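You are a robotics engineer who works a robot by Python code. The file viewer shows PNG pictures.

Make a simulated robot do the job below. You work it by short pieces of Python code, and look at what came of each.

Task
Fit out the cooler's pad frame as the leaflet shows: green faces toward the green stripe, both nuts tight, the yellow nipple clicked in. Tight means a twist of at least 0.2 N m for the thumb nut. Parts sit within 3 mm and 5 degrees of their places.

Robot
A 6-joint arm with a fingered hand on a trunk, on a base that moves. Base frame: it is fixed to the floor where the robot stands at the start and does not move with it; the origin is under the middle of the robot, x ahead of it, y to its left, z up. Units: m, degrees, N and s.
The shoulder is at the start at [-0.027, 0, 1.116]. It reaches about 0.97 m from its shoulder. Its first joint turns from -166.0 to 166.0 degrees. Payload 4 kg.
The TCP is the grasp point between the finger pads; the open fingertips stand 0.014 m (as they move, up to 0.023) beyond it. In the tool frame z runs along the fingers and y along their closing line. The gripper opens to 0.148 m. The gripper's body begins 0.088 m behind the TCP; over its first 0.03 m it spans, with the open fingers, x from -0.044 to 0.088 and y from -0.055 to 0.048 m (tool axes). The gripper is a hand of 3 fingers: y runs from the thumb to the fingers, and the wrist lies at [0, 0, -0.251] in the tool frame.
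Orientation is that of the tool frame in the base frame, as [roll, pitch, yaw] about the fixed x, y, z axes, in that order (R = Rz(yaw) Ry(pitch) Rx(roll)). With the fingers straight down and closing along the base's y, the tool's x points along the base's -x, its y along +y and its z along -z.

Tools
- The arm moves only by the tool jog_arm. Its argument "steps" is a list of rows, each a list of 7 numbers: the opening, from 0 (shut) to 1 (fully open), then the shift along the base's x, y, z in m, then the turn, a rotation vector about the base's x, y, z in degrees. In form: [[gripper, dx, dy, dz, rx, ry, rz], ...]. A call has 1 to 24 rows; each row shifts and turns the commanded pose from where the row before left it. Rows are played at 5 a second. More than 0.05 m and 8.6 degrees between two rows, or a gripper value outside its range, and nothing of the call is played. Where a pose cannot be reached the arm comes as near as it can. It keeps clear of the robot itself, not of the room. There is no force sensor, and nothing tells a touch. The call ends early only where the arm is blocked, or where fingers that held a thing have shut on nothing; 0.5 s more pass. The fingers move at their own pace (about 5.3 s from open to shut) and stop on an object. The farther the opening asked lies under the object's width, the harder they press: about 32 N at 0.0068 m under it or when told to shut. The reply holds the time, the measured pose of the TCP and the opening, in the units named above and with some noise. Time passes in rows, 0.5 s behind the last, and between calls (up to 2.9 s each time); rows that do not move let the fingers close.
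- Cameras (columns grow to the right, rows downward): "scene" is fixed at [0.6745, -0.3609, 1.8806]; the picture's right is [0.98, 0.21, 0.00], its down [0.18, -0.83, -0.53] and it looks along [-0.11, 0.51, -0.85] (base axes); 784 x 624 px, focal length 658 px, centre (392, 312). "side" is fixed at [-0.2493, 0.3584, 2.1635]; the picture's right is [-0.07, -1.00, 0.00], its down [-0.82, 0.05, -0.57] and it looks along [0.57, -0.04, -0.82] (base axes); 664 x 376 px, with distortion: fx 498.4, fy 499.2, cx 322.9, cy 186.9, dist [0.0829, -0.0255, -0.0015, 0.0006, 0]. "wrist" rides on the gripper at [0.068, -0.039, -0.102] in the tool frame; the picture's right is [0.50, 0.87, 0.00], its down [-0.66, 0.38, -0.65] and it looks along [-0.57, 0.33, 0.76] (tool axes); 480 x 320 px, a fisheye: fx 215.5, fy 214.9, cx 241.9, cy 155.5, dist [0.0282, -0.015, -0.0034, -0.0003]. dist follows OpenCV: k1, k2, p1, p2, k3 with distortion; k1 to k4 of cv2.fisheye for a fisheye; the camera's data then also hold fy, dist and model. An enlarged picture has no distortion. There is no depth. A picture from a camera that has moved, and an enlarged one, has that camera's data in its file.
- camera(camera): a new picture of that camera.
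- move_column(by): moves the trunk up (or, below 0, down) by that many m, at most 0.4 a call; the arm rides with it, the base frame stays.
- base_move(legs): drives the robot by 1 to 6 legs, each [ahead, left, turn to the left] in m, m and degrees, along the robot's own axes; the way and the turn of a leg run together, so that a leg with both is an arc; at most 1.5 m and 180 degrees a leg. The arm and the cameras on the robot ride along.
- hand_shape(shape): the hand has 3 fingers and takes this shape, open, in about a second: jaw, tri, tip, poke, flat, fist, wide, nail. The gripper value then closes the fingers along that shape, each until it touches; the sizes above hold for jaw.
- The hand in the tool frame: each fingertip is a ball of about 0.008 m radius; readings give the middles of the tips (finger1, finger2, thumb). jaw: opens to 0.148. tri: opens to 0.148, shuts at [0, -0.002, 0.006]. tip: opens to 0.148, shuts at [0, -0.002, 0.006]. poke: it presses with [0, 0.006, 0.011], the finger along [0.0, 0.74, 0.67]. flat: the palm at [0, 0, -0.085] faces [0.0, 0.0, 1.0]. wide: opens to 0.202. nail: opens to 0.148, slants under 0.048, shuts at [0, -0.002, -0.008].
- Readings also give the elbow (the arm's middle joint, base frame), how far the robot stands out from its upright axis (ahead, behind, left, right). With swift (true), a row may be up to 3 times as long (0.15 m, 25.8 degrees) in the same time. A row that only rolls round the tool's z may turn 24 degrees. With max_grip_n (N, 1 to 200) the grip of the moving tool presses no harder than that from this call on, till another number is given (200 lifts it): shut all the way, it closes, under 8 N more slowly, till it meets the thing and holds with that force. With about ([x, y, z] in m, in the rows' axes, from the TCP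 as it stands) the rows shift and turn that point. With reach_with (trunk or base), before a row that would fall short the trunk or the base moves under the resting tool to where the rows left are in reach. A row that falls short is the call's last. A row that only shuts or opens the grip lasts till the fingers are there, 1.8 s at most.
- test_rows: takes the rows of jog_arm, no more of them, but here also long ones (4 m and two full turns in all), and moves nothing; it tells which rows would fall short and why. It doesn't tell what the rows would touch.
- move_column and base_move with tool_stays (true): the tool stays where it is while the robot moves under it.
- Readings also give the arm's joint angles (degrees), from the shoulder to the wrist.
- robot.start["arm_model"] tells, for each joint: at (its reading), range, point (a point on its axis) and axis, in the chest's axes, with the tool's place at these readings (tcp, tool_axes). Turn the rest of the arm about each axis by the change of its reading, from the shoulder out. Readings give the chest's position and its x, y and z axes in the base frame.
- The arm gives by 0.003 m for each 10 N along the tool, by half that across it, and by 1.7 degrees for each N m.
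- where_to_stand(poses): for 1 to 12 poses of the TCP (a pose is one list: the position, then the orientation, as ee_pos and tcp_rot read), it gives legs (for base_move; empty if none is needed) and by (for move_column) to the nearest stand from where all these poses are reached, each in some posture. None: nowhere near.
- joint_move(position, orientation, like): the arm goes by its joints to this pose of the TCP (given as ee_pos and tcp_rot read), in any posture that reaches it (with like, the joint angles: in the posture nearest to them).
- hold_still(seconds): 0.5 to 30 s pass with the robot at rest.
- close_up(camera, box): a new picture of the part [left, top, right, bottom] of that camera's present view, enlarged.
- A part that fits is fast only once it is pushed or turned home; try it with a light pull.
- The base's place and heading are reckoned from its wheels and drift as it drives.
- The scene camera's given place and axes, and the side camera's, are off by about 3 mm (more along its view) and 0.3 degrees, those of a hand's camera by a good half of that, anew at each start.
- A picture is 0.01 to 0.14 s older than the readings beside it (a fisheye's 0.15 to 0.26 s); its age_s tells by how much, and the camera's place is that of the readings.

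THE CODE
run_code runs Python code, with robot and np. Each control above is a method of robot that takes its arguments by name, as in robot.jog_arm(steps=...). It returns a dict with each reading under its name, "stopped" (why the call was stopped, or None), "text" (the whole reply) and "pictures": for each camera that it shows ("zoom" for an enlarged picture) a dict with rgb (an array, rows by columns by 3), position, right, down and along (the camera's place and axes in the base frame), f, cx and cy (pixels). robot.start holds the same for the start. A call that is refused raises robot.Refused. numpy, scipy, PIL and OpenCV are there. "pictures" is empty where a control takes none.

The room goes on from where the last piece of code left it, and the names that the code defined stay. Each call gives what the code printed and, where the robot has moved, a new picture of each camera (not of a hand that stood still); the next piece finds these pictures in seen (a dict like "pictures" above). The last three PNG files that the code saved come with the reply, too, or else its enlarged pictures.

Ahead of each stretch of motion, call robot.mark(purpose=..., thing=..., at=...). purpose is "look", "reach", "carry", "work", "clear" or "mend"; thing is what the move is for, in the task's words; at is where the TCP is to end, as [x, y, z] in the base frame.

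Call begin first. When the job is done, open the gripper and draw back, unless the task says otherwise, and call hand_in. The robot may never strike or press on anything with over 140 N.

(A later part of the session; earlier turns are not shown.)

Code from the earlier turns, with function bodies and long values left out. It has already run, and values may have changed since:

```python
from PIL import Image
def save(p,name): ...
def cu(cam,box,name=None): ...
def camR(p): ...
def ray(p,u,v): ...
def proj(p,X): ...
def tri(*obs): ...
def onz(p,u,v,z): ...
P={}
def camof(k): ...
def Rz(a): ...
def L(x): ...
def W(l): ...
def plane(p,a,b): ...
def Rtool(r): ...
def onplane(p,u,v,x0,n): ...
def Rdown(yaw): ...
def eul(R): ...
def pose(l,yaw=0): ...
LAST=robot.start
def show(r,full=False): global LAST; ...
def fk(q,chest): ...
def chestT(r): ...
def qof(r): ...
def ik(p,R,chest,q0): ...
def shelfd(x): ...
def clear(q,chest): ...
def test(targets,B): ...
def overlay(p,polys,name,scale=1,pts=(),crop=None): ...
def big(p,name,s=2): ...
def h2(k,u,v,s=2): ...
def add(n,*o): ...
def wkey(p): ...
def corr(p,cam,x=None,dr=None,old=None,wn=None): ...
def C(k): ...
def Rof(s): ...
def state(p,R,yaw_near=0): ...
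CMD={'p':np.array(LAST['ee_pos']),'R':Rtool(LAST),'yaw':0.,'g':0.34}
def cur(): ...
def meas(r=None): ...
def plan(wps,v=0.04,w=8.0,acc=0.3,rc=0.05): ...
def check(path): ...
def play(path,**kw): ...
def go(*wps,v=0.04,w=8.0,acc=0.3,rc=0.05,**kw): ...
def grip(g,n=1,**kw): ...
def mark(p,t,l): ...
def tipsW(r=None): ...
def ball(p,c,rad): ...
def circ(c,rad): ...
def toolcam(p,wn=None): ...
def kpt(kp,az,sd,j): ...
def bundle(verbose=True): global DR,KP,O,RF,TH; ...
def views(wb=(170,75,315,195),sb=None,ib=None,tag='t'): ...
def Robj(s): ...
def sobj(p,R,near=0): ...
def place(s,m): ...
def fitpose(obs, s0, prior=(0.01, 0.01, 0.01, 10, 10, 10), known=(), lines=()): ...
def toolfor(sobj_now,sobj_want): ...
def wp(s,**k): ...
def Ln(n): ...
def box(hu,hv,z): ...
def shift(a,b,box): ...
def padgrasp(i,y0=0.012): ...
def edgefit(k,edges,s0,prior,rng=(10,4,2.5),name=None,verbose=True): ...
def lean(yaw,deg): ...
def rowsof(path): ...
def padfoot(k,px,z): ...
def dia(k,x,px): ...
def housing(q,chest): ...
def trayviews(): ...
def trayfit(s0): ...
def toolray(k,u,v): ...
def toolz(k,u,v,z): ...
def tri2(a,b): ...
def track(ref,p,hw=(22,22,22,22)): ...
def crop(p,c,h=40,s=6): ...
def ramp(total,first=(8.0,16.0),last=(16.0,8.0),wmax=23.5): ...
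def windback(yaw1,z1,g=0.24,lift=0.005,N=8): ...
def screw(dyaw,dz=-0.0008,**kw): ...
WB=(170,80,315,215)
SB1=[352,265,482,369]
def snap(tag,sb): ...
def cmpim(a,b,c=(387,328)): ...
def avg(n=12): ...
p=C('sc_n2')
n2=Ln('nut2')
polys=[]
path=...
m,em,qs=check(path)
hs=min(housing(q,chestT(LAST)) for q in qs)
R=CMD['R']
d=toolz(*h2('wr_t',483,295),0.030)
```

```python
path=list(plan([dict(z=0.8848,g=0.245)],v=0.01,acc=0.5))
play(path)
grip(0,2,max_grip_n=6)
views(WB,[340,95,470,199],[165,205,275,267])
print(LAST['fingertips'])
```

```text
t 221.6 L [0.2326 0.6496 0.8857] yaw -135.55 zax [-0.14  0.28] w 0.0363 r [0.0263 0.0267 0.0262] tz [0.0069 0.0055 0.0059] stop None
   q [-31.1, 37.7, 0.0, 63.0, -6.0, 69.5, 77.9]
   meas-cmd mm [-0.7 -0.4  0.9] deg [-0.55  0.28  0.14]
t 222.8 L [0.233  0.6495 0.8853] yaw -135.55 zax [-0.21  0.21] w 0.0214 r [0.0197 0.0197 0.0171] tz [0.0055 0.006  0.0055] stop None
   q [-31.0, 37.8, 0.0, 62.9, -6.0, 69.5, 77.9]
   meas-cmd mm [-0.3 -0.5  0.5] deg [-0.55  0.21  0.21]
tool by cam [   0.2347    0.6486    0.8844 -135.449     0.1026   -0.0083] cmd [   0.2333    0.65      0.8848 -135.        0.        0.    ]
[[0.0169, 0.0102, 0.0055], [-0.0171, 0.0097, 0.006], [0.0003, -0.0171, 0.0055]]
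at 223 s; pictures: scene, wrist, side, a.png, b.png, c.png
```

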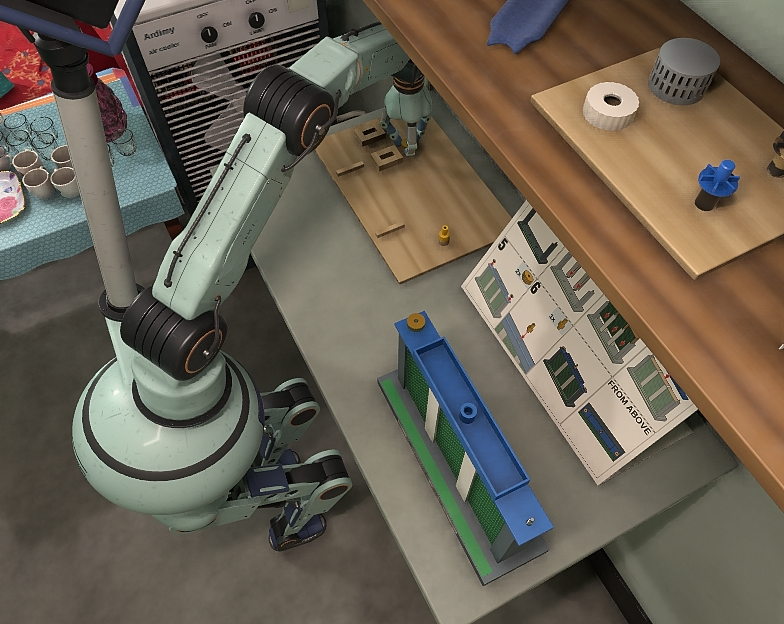

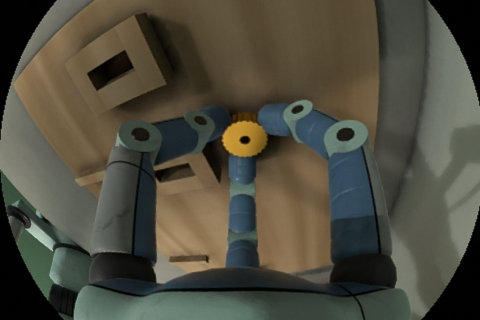

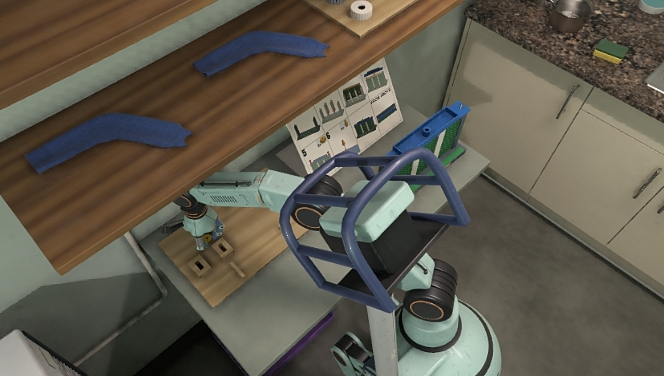

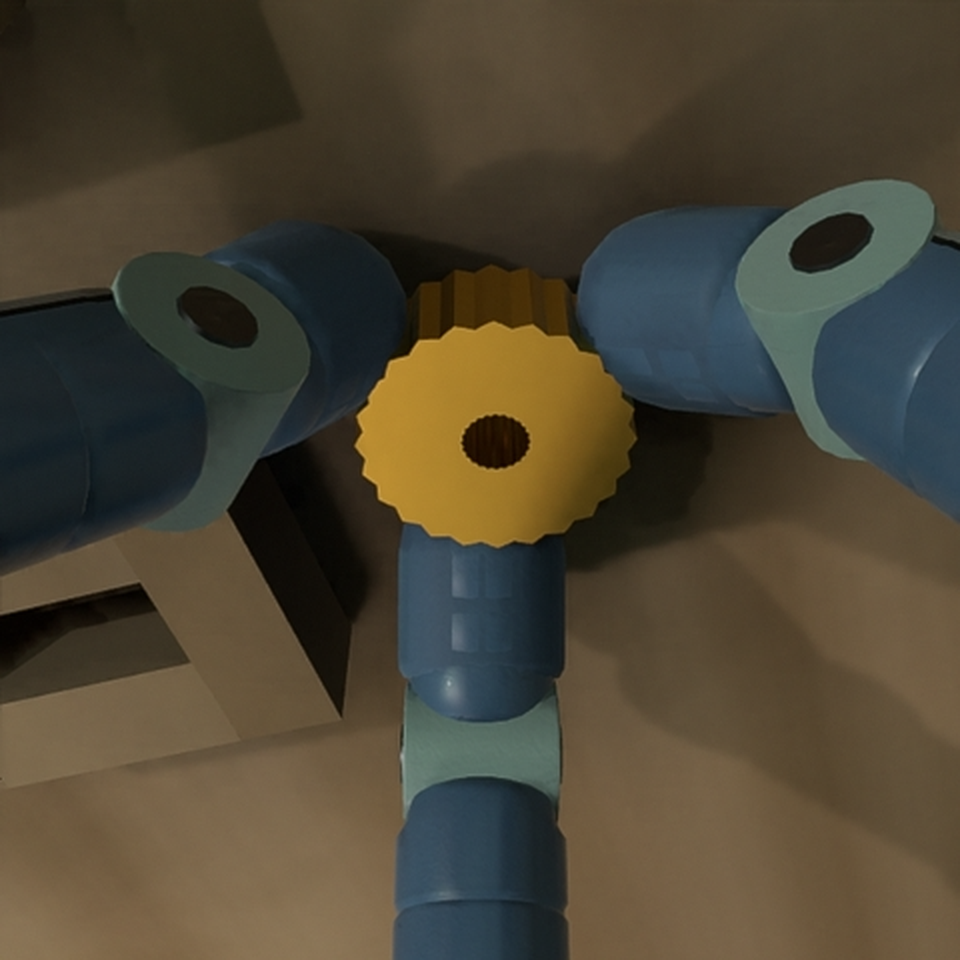

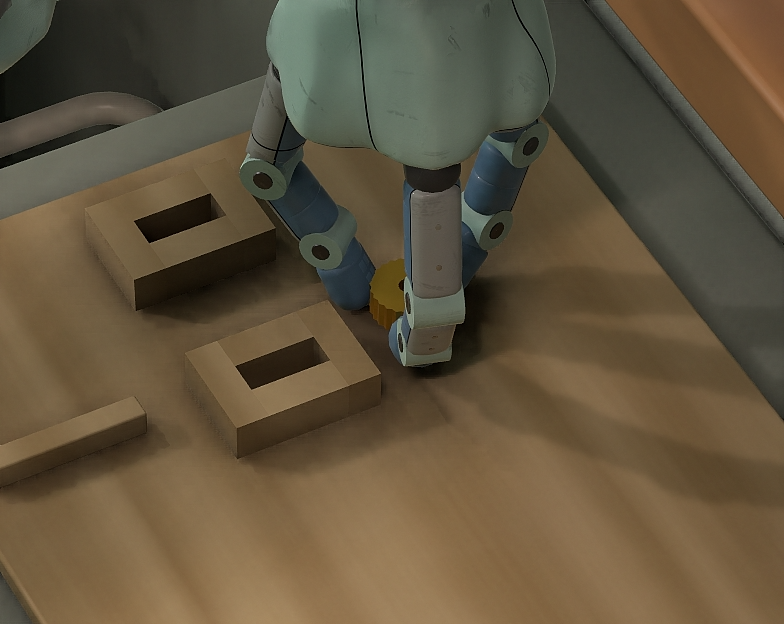

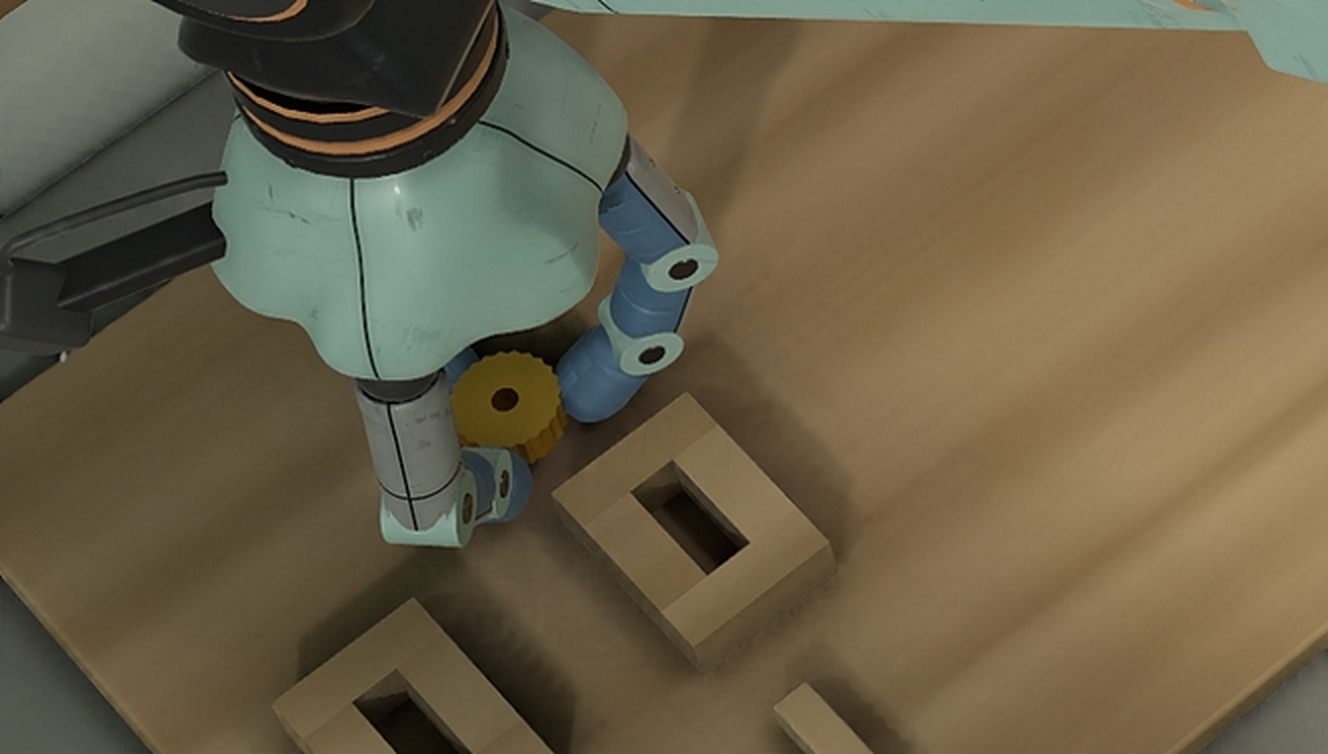

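```python
SB2=[470,460,600,564];IB2=[405,75,515,137]
P['sc_s2']=cu('scene',SB2);P['si_s2']=cu('side',IB2)
path=plan([dict(z=0.935),dict(l=[0.0,0.33,1.065],yaw=-70),dict(l=[-0.008,0.22,1.098],yaw=-50),dict(l=[-0.001,-0.1555,1.098],yaw=17),dict(z=1.080)],v=0.0485,w=8.5,acc=0.3,rc=[0.025,0.06,0.05,0.012])
m,em,qs=check(path);hs=min(housing(q,chestT(LAST)) for q in qs);print(hs)
print(np.round(path,3))
t=robot.test_rows(steps=rowsof(path)[:24])['text'];print(t[:300])
```

```text
rows 23 shelf clr [0.0855 0.0783 0.0782] ikerr 0.0000 qmin [ -32.  -20.   51.   -6.   67. -169.] qmax [ 63.  37. 114.  10.  94.  78.]
0.026236849682536607
[[   0.233    0.65     0.899 -135.       0.       0.       0.   ]
 [   0.231    0.647    0.927 -134.422    0.       0.       0.   ]
 [   0.211    0.619    0.948 -128.654    0.       0.       0.   ]
 [   0.184    0.583    0.962 -121.318    0.       0.       0.   ]
 [   0.158    0.547    0.977 -113.983    0.       0.       0.   ]
 [   0.132    0.51     0.992 -106.647    0.       0.       0.   ]
 [   0.105    0.474    1.006  -99.312    0.       0.       0.   ]
 [   0.079    0.438    1.021  -91.976    0.       0.       0.   ]
 [   0.053    0.402    1.036  -84.64     0.       0.       0.   ]
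 [   0.027    0.366    1.05   -77.275    0.       0.       0.   ]
 [   0.007    0.326    1.065  -69.466    0.       0.       0.   ]
 [  -0.003    0.282    1.079  -61.317    0.       0.       0.   ]
 [  -0.006    0.237    1.091  -53.103    0.       0.       0.   ]
 [  -0.007    0.191    1.097  -44.859    0.       0.       0.   ]
 [  -0.007    0.145    1.098  -36.616    0.       0.       0.   ]
 [  -0.006    0.099    1.098  -28.372    0.       0.       0.   ]
 [  -0.005    0.053    1.098  -20.128    0.       0.       0.   ]
 [  -0.004    0.006    1.098  -11.884    0.       0.       0.   ]
 [  -0.003   -0.04     1.098   -3.64     0.       0.       0.   ]
 [  -0.002   -0.086    1.098    4.604    0.       0.       0.   ]
 [  -0.002   -0.128    1.098   12.023    0.       0.       0.   ]
 [  -0.001   -0.154    1.094   16.771    0.       0.       0.   ]
 [  -0.001   -0.156    1.08    17.       0.       0.       0.   ]]
every row is in reach
fingertips at the last pose, as now bent (base frame): [[0.779, -0.135, 1.075], [0.799, -0.108, 1.075], [0.811, -0.137, 1.075]]
at 223 s; pictures: scene, wrist, side, 423_zoom.png, 424_zoom.png
```

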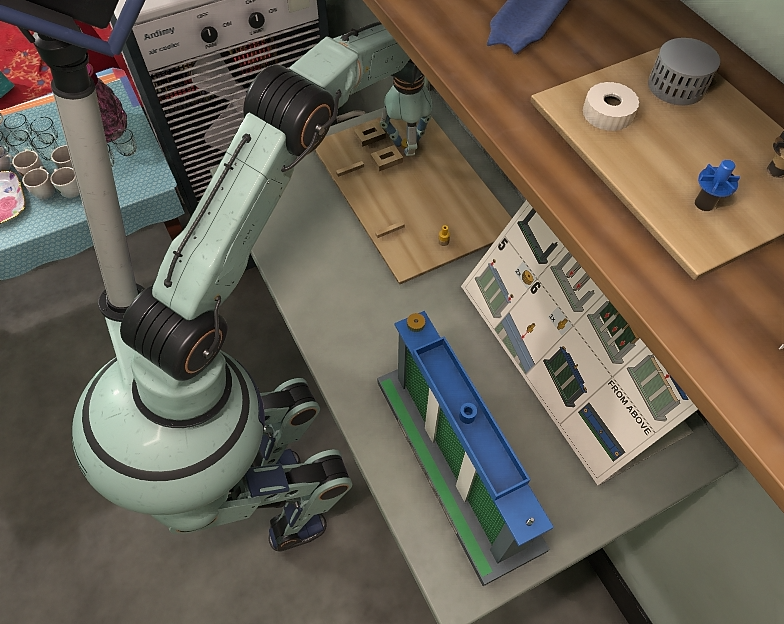

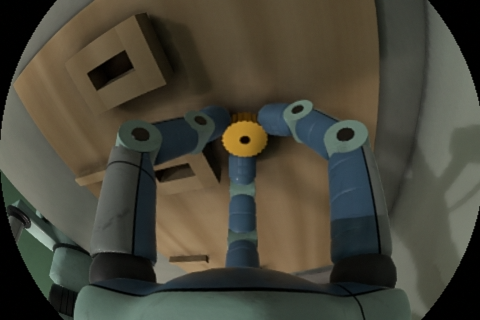

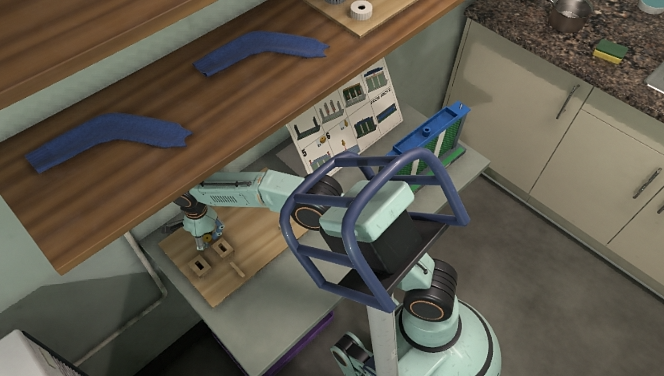

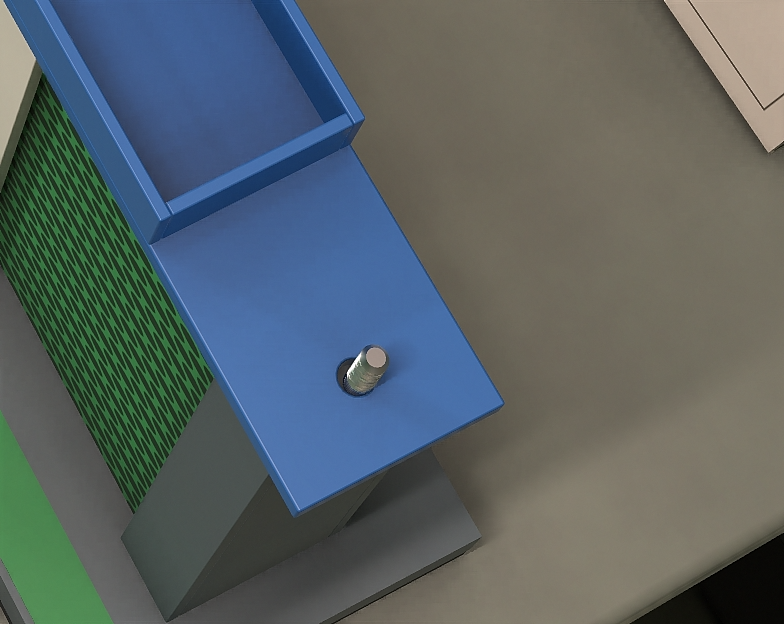

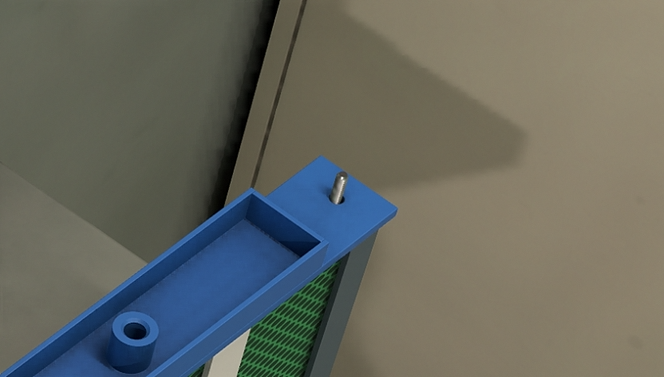

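```python
path=plan([dict(z=0.935),dict(l=[0.0,0.33,1.065],yaw=-70),dict(l=[-0.008,0.22,1.099],yaw=-50),dict(l=[-0.001,-0.1555,1.099],yaw=15.5),dict(z=1.081)],v=0.0485,w=8.5,acc=0.22,rc=[0.025,0.06,0.05,0.012])
m,em,qs=check(path);hs=min(housing(q,chestT(LAST)) for q in qs);print(hs);assert hs>0.015 and len(path)<=24
mark('carry','second thumb nut',[0.0001,-0.157,1.066])
play(path)
views(WB,SB2,IB2)
print(LAST['text'])
```

```text
rows 24 shelf clr [0.085  0.0779 0.0778] ikerr 0.0000 qmin [ -32.  -20.   51.   -6.   67. -168.] qmax [ 63.  37. 113.  10.  94.  78.]
0.02572993196211067
t 228.2 L [-0.002  -0.1578  1.0793] yaw 15.15 zax [-0.39 -0.1 ] w 0.0218 r [0.0197 0.0197 0.0171] tz [0.0055 0.006  0.0055] stop None
   q [62.8, 29.5, 0.0, 52.8, 9.8, 92.5, -167.4]
   meas-cmd mm [-1.  -2.3 -1.7] deg [-0.35 -0.1   0.39]
tool by cam [-0.0009 -0.1572  1.0805 15.2522  0.0515  0.2799] cmd [-0.001  -0.1555  1.081  15.5     0.      0.    ]
time: 228.2
ee_pos: [0.796, -0.129, 1.0793]
tcp_rot: [180.0, -0.4, -127.0]
grip_width: 0.0218
shape: tri
fingertips: [[0.0169, 0.0102, 0.0055], [-0.0171, 0.0097, 0.006], [0.0003, -0.0171, 0.0055]]
joint angles: [62.8, 29.5, 0.0, 52.8, 9.8, 92.5, -167.4]
elbow: [0.48, 0.008, 1.2787]
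joints allow a turn about the tool's z of: [340.0, 0.0]
trunk travel left (down, up): [-0.147, 0.17]
robot x, y, heading: [0.2661, 0.087, 37.5]
stands out: [0.341, 0.316, 0.33, 0.574]
chest position: [0.2154, 0.0471, 1.0033]
chest axes: [[0.776, 0.5991, -0.1973], [-0.6111, 0.7915, 0.0001], [0.1562, 0.1205, 0.9803]]
at 228 s; pictures: scene, wrist, side, a.png, b.png, c.png
```

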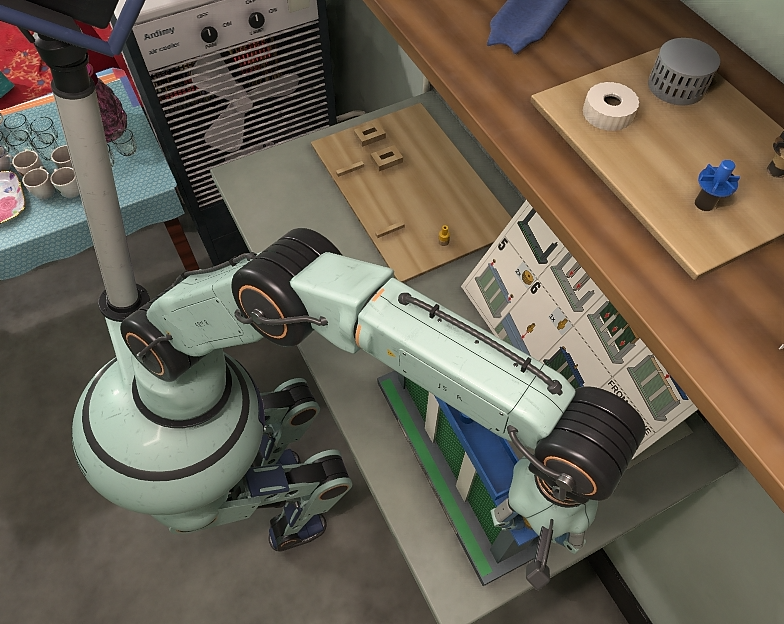

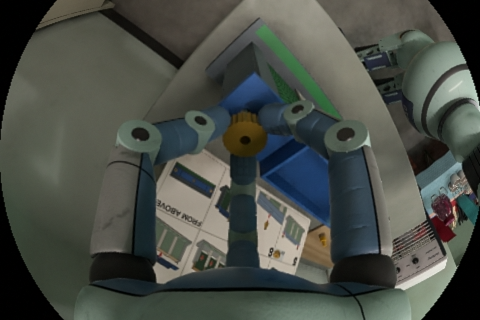

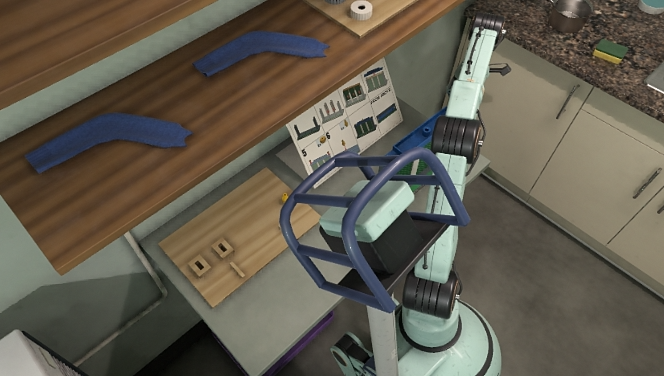

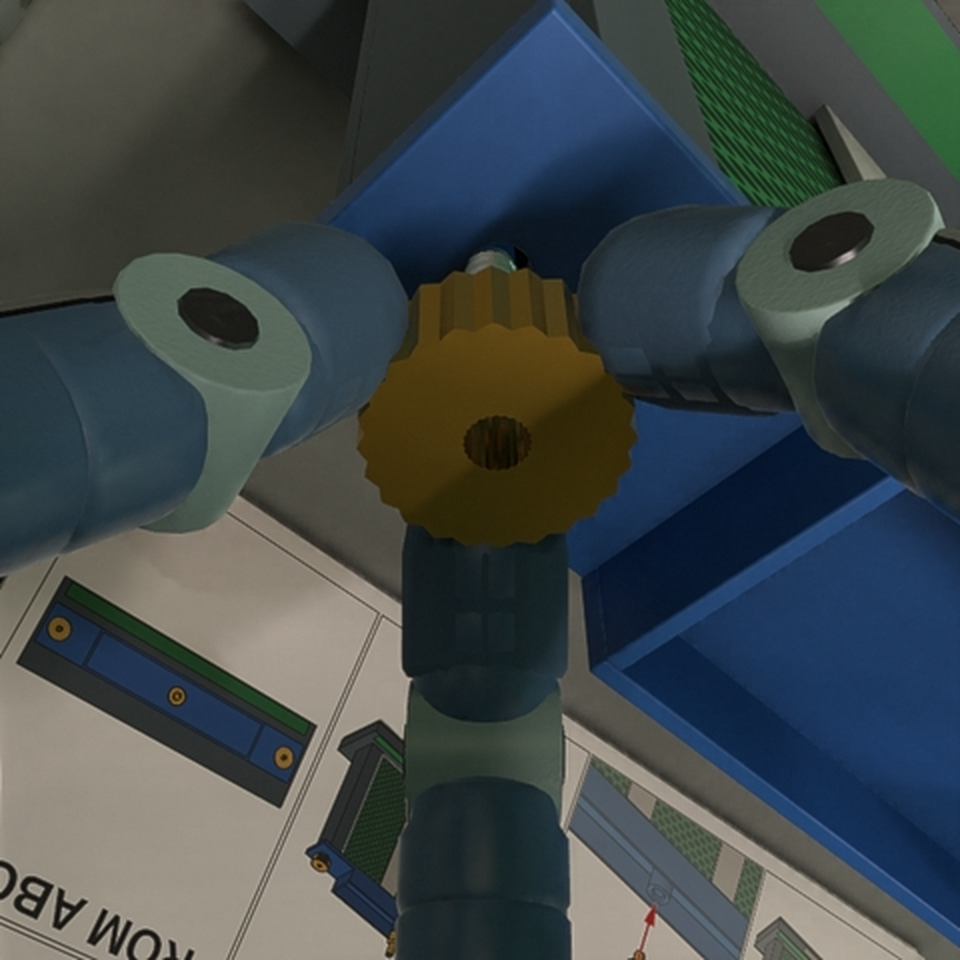

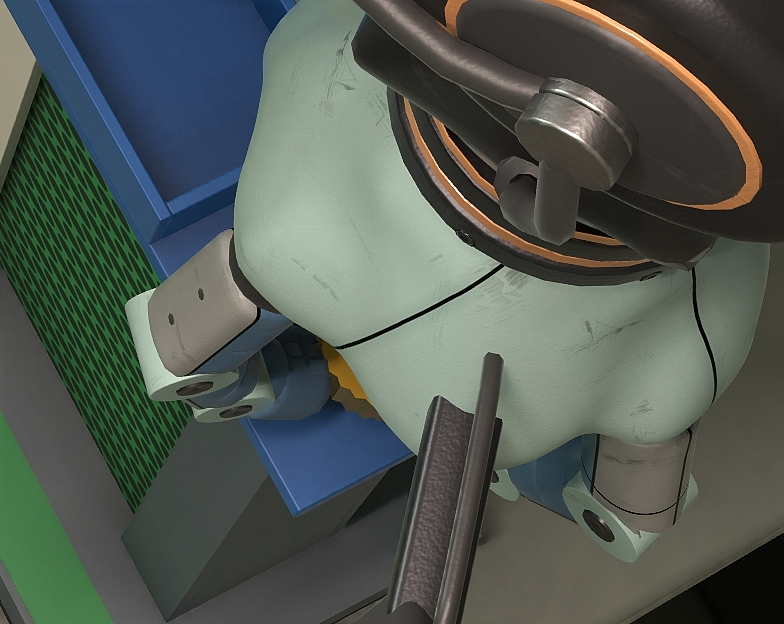

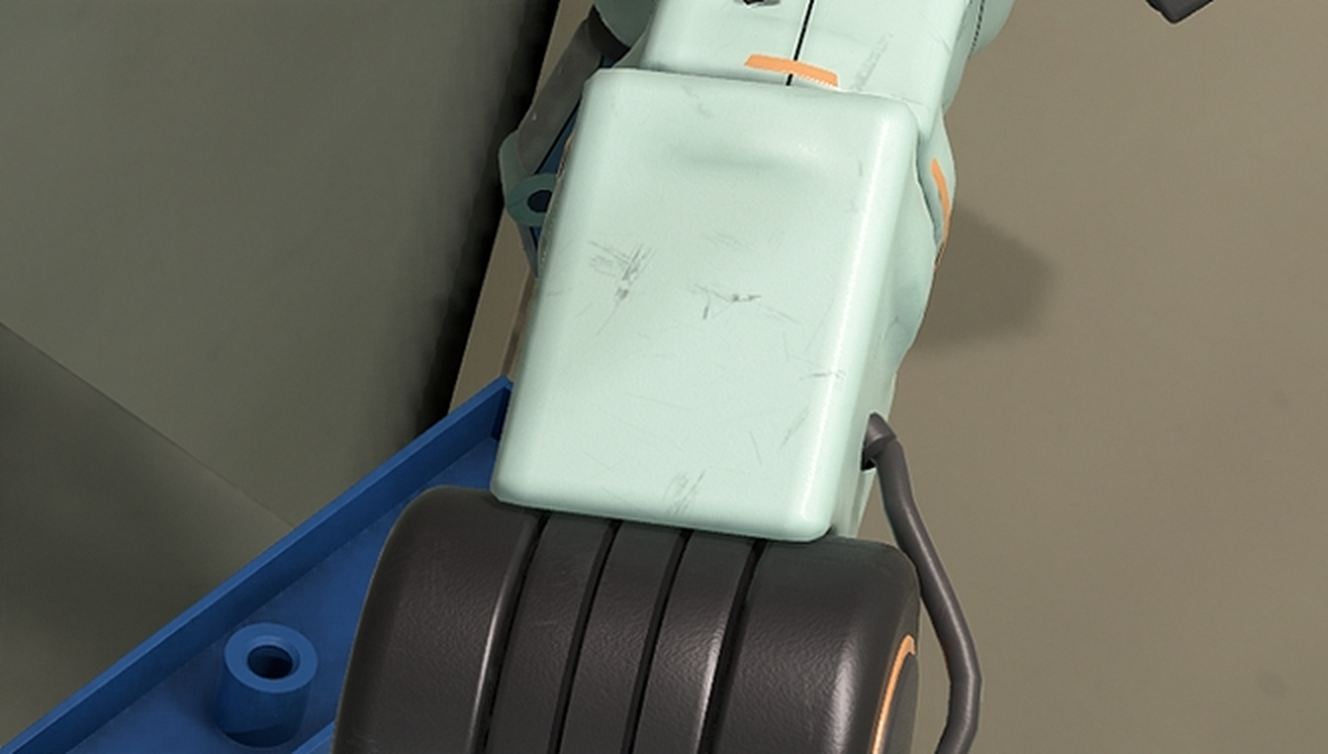

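```python
from scipy.optimize import least_squares
ps=C('sc_s2')
F=dict(c1=onz(ps,296.5,511,1.0455),wb=onz(ps,351,146,1.0455),wt=onz(ps,364,119,1.064))
for k in F: print(k,L(F[k]))
print('stud',L(onz(ps,376,357,1.0615)),tri2(('sc_s2',376,357),('si_s2',342.5,174.5)))
pw=C('wr_t');obs=dict(c1=(556,9),wb=(582,577),wt=(590,668))
def res(t): return np.concatenate([proj(pw,F[k]-t)[0]-np.array(h2('',*obs[k])[1:]) for k in obs])
s=least_squares(res,np.zeros(3),x_scale=1e-3);print(s.x,np.round(s.fun,1))
pt,Rt=toolcam(P['wr_t']);print('tcp',L(pt+s.x))
nt=toolz(*h2('wr_t',497,443),0.002);print('nut in tool',nt,'nut top L',L(pt+s.x+Rt@nt))
nl=L(pt+s.x+Rt@nt)
overlay(C('sc_t'),[(circ(nl,0.0135),'red'),(circ(nl-[0,0,0.010],0.0135),'red')],'b.png',scale=3,crop=(750,850,1450,1400))
```

```text
c1 [-0.0261 -0.1741  1.0455]
wb [ 0.0238 -0.1147  1.0455]
wt [ 0.0233 -0.1144  1.064 ]
stud [ 0.0001 -0.157   1.0615] (array([ 0.0002, -0.157 ,  1.0615]), array([0.0001, 0.0001]))
[ 0.0015 -0.001   0.0004] [ 0.5  0.1 -1.7 -1.4  0.9  1.1]
tcp [-0.0003 -0.1589  1.0809]
nut in tool [-0.0001  0.0018  0.002 ] nut top L [-0.0007 -0.1572  1.0789]
at 228 s; pictures: b.png
```

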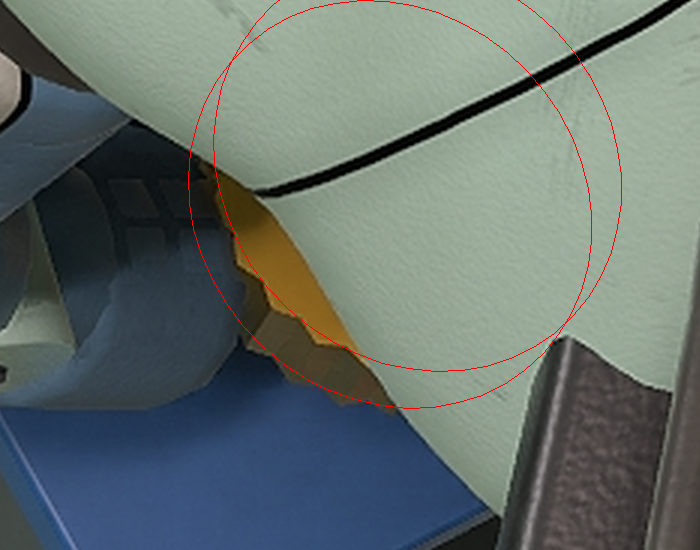

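```python
P['w0']=P['wr_t'];P['s0']=P['sc_t']
go(dict(d=[0.0009,0.0002,-0.002]),dict(d=[0,0,-0.005]),v=0.0022,acc=0.6,rc=0.001)
views(WB,SB2,None)
print('wrist nut shift',shift(P['w0'],P['wr_t'],(205,185,290,255)),'scene finger',shift(P['s0'],P['sc_t'],(150,370,260,420)))
```

```text
rows 5 shelf clr [0.0985 0.089  0.0889] ikerr 0.0000 qmin [  63.   29.   54.   10.   91. -168.] qmax [  63.   29.   55.   10.   92. -168.]
t 229.3 L [ 0.0012 -0.1568  1.0744] yaw 15.15 zax [-0.39 -0.1 ] w 0.0221 r [0.02   0.0197 0.0171] tz [0.0046 0.006  0.0055] stop None
   q [62.5, 29.4, 0.0, 53.7, 9.7, 91.5, -167.2]
   meas-cmd mm [ 1.3 -1.5  0.4] deg [-0.35 -0.1   0.39]
tool by cam [ 0.0011 -0.157   1.0748 15.1523 -0.0268  0.2038] cmd [-0.0001 -0.1553  1.074  15.5     0.      0.    ]
wrist nut shift [-1.42  0.67  0.96] scene finger [ 2.03 -2.01  0.95]
at 229 s; pictures: scene, wrist, side, a.png, b.png
```

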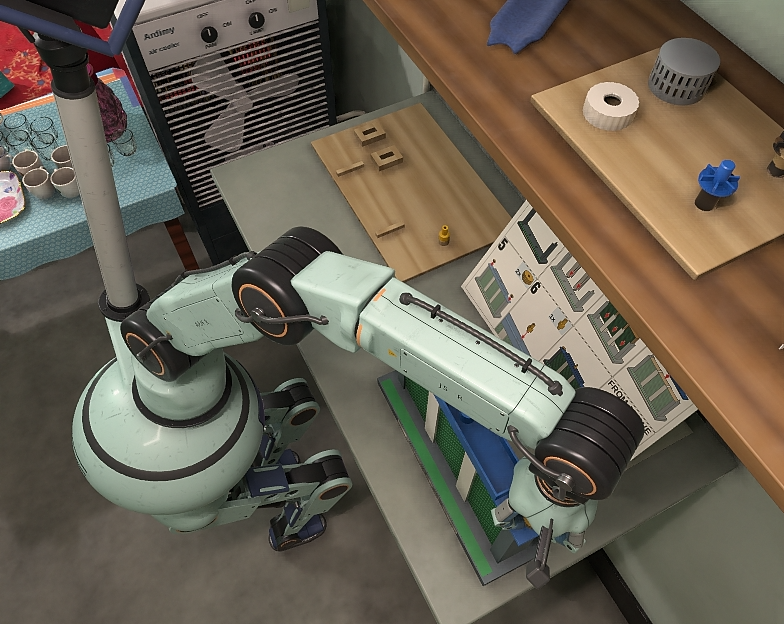

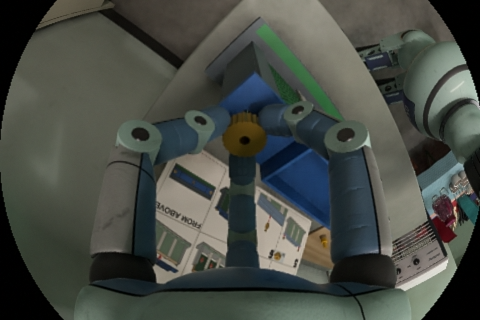

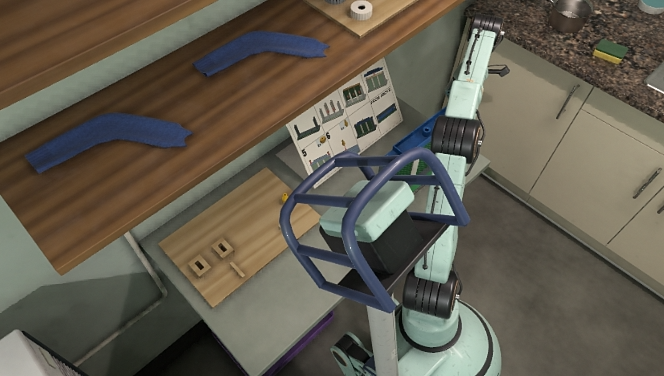

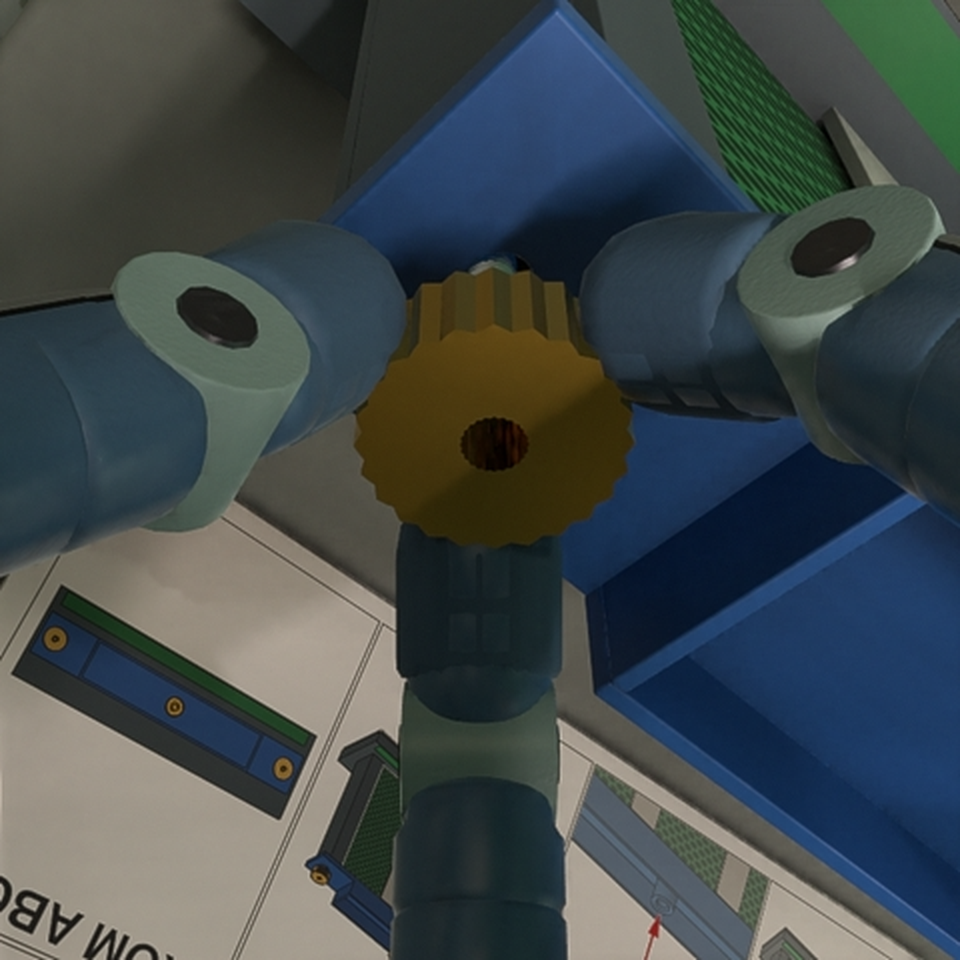

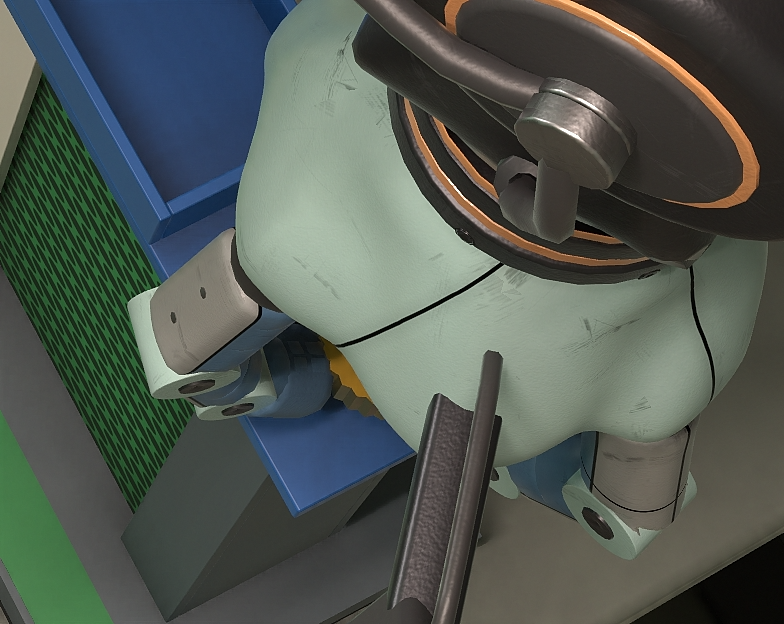

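```python
def pnp(obs,hole,k='wr_t',zt=0.002):
    pw=C(k)
    def res(t): return np.concatenate([proj(pw,F[q]-t)[0]-np.array(h2('',*obs[q])[1:]) for q in obs])
    s=least_squares(res,np.zeros(3),x_scale=1e-3);print(s.x,np.round(s.fun,1))
    pt,Rt=toolcam(P[k]);nt=toolz(*h2(k,*hole),zt);nl=L(pt+s.x+Rt@nt);print('tcp',L(pt+s.x),'part in tool',nt,'part L',nl);return nl
nl=pnp(dict(c1=(559,7),wb=(586,595),wt=(595,691)),(494,444))
overlay(C('sc_t'),[(circ(nl,0.0135),'red'),(circ(nl-[0,0,0.010],0.0135),'red'),(circ([0.0001,-0.157,nl[2]],0.0135),'lime')],'b.png',scale=3,crop=(750,850,1450,1400))
print(shift(P['s0'],P['sc_t'],(315,340,385,420)))
for d in np.eye(3): print(proj(C('sc_t'),W(nl+d*0.001))-proj(C('sc_t'),W(nl)))
Image.fromarray(np.hstack([crop(P['w0'],(245,170),80,4),crop(P['wr_t'],(245,170),80,4)])).save('a.png')
```

```text
[ 0.0003 -0.0001  0.    ] [ 0.6  0.1 -1.6 -1.4  0.7  1.1]
tcp [ 0.0012 -0.1573  1.0748] part in tool [-0.0003  0.0016  0.002 ] part L [ 0.0011 -0.1556  1.0728]
[ 1.01 -1.92  0.99]
[[ 4.2271 -2.1837]]
[[-2.6595 -4.5338]]
[[ 0.9186 -1.2924]]
at 229 s; pictures: b.png, a.png
```

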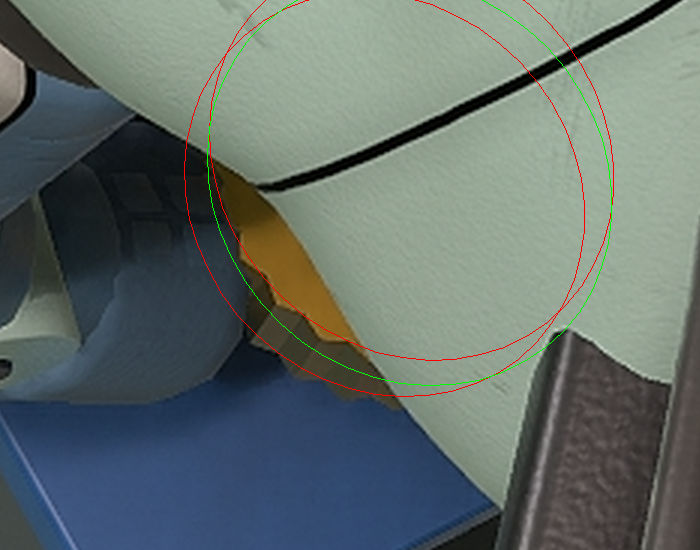

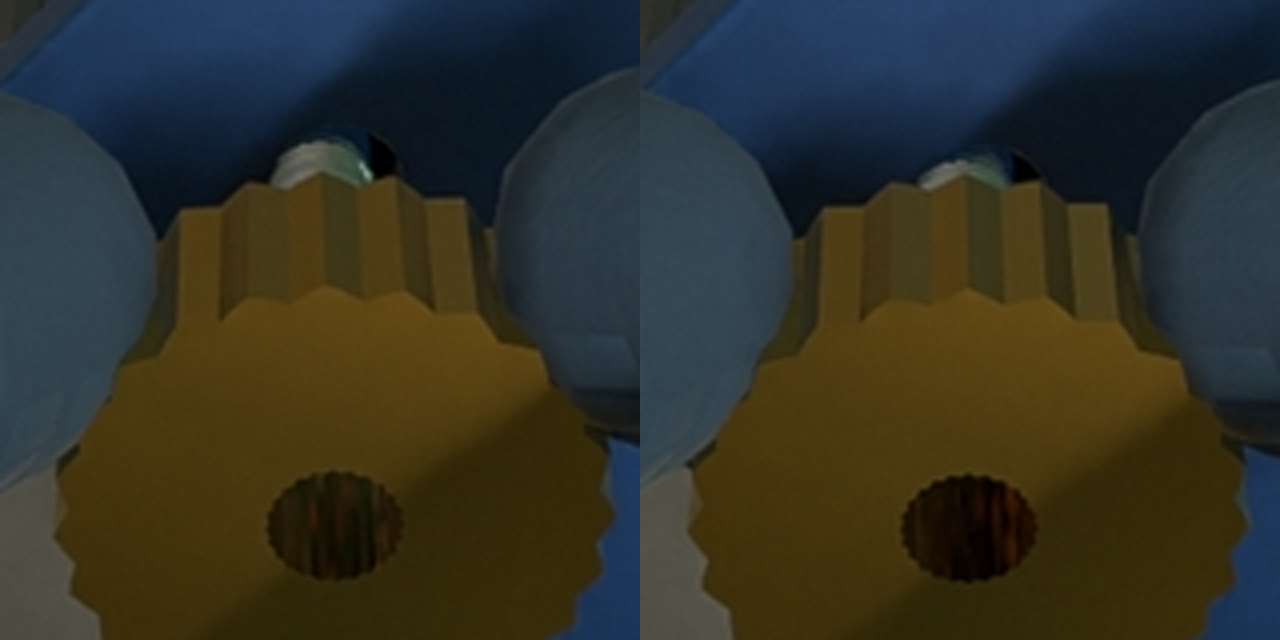

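```python
go(dict(l=[-0.0008,-0.156,1.073]),dict(z=1.069),v=0.002,acc=0.6,rc=0.0007)
views(WB,SB2,None)
print('wrist nut shift',shift(P['w0'],P['wr_t'],(205,185,290,255)),'scene nut',shift(P['s0'],P['sc_t'],(315,340,385,420)))
```

```text
rows 4 shelf clr [0.1015 0.0926 0.0924] ikerr 0.0000 qmin [  63.   29.   55.   10.   90. -168.] qmax [  63.   29.   56.   10.   91. -168.]
t 230.4 L [ 0.0002 -0.1576  1.0698] yaw 15.15 zax [-0.39 -0.1 ] w 0.0224 r [0.02   0.0195 0.0171] tz [0.0046 0.0049 0.0055] stop None
   q [62.4, 29.4, 0.0, 54.5, 9.7, 90.8, -167.3]
   meas-cmd mm [ 1.  -1.6  0.8] deg [-0.35 -0.1   0.39]
tool by cam [ 0.0001 -0.1579  1.0694 15.1945 -0.0189  0.2805] cmd [-0.0008 -0.156   1.069  15.5     0.      0.    ]
wrist nut shift [-0.77 -1.01  0.94] scene nut [-2.74  7.57  0.97]
at 230 s; pictures: scene, wrist, side, a.png, b.png
```

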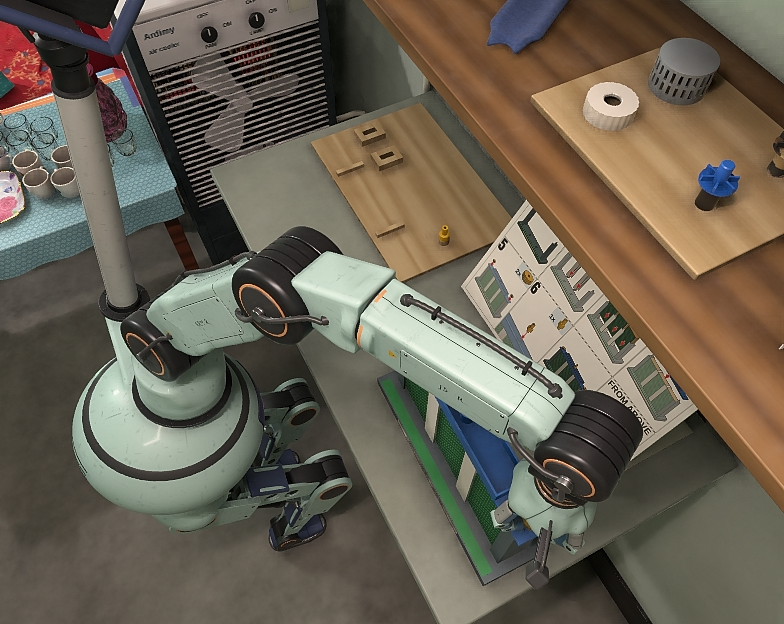

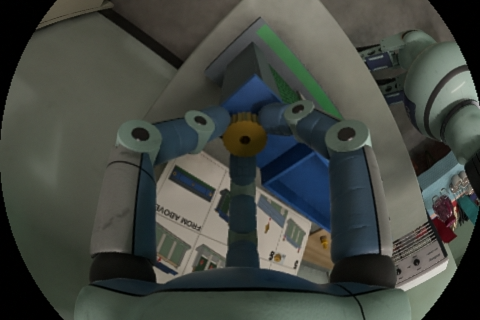

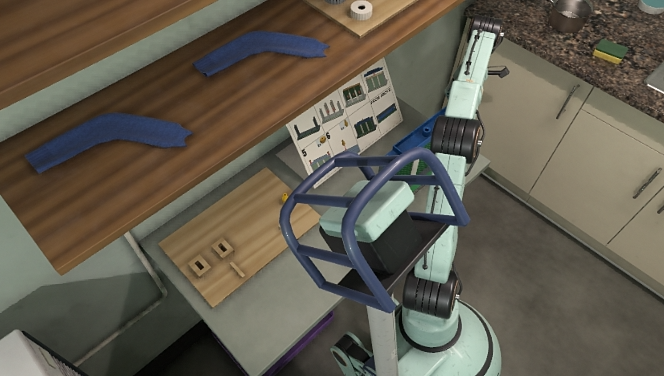

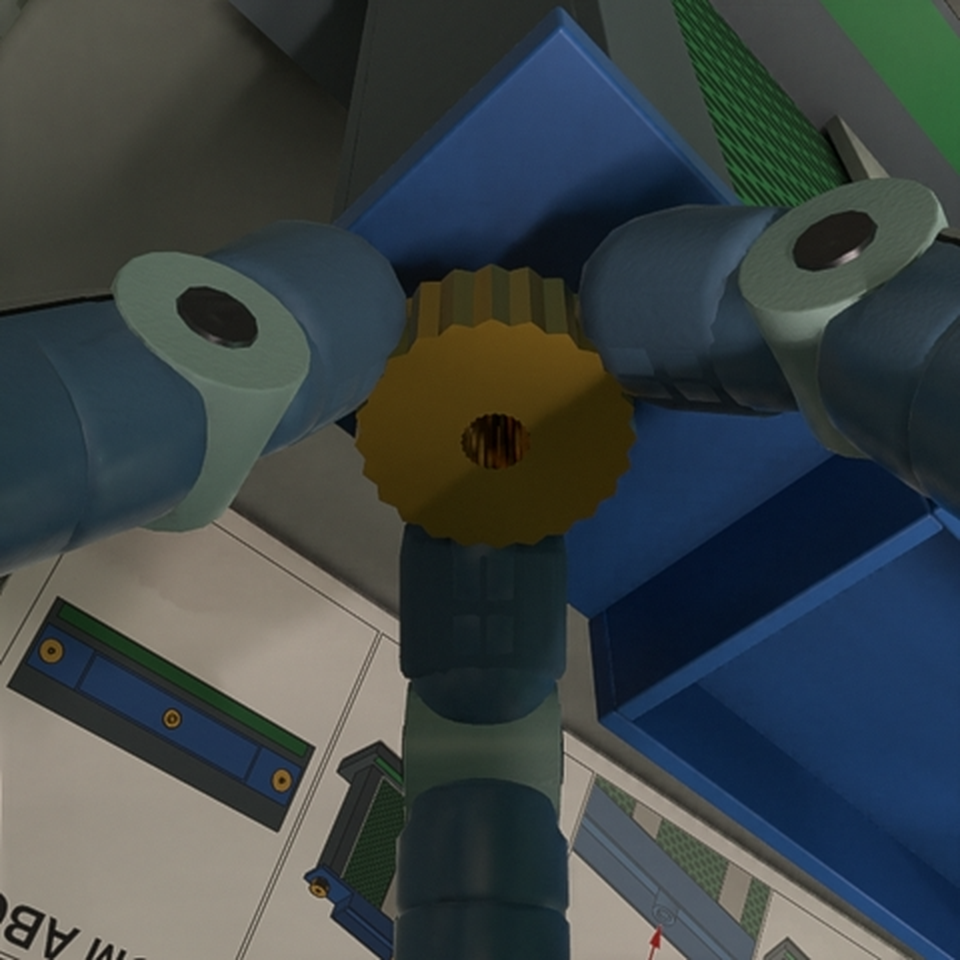

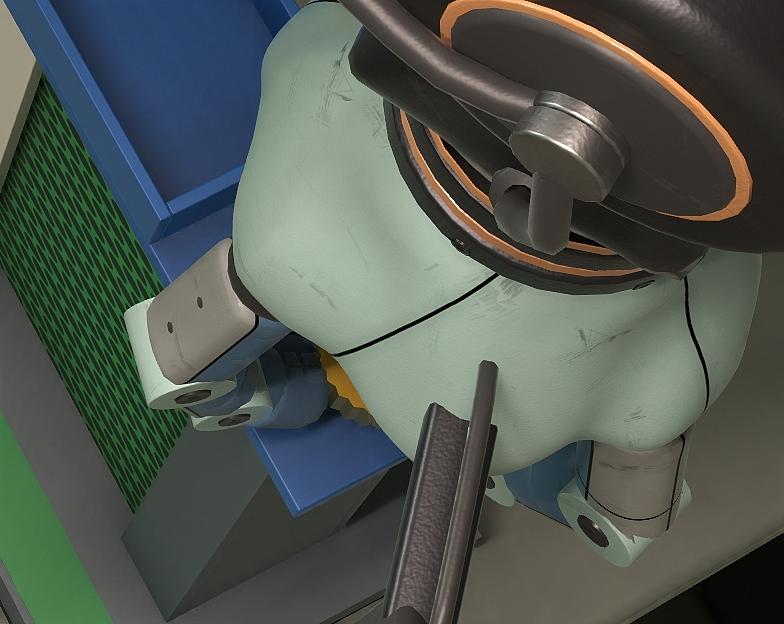

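```python
go(dict(l=[-0.001,-0.1557,1.0643]),v=0.002,acc=0.6)
views(WB,SB2,None)
P['wA2']=P['wr_t'];P['sA2']=P['sc_t']
print('wrist nut shift',shift(P['w0'],P['wr_t'],(185,135,310,190)),'scene nut',shift(P['s0'],P['sc_t'],(315,340,385,420)))
Image.fromarray(np.hstack([crop(P['wA'],(241,219)),crop(P['wA2'],(241,219))])).save('c.png')
```

```text
rows 4 shelf clr [0.1042 0.0957 0.0956] ikerr 0.0000 qmin [  63.   29.   56.   10.   89. -168.] qmax [  63.   29.   57.   10.   90. -168.]
t 231.4 L [-0.0003 -0.1566  1.0645] yaw 15.15 zax [-0.29 -0.08] w 0.0224 r [0.02   0.0195 0.0171] tz [0.0046 0.0049 0.0055] stop None
   q [62.4, 29.2, 0.0, 55.6, 9.7, 89.9, -167.4]
   meas-cmd mm [ 0.7 -0.9  0.2] deg [-0.35 -0.08  0.29]
tool by cam [-0.0007 -0.1579  1.0656 15.3052 -0.1772  0.2475] cmd [-0.001  -0.1557  1.0643 15.5     0.      0.    ]
wrist nut shift [-1.08 -0.31  0.92] scene nut [-8.32 13.97  0.97]
at 231 s; pictures: scene, wrist, side, a.png, b.png, c.png
```

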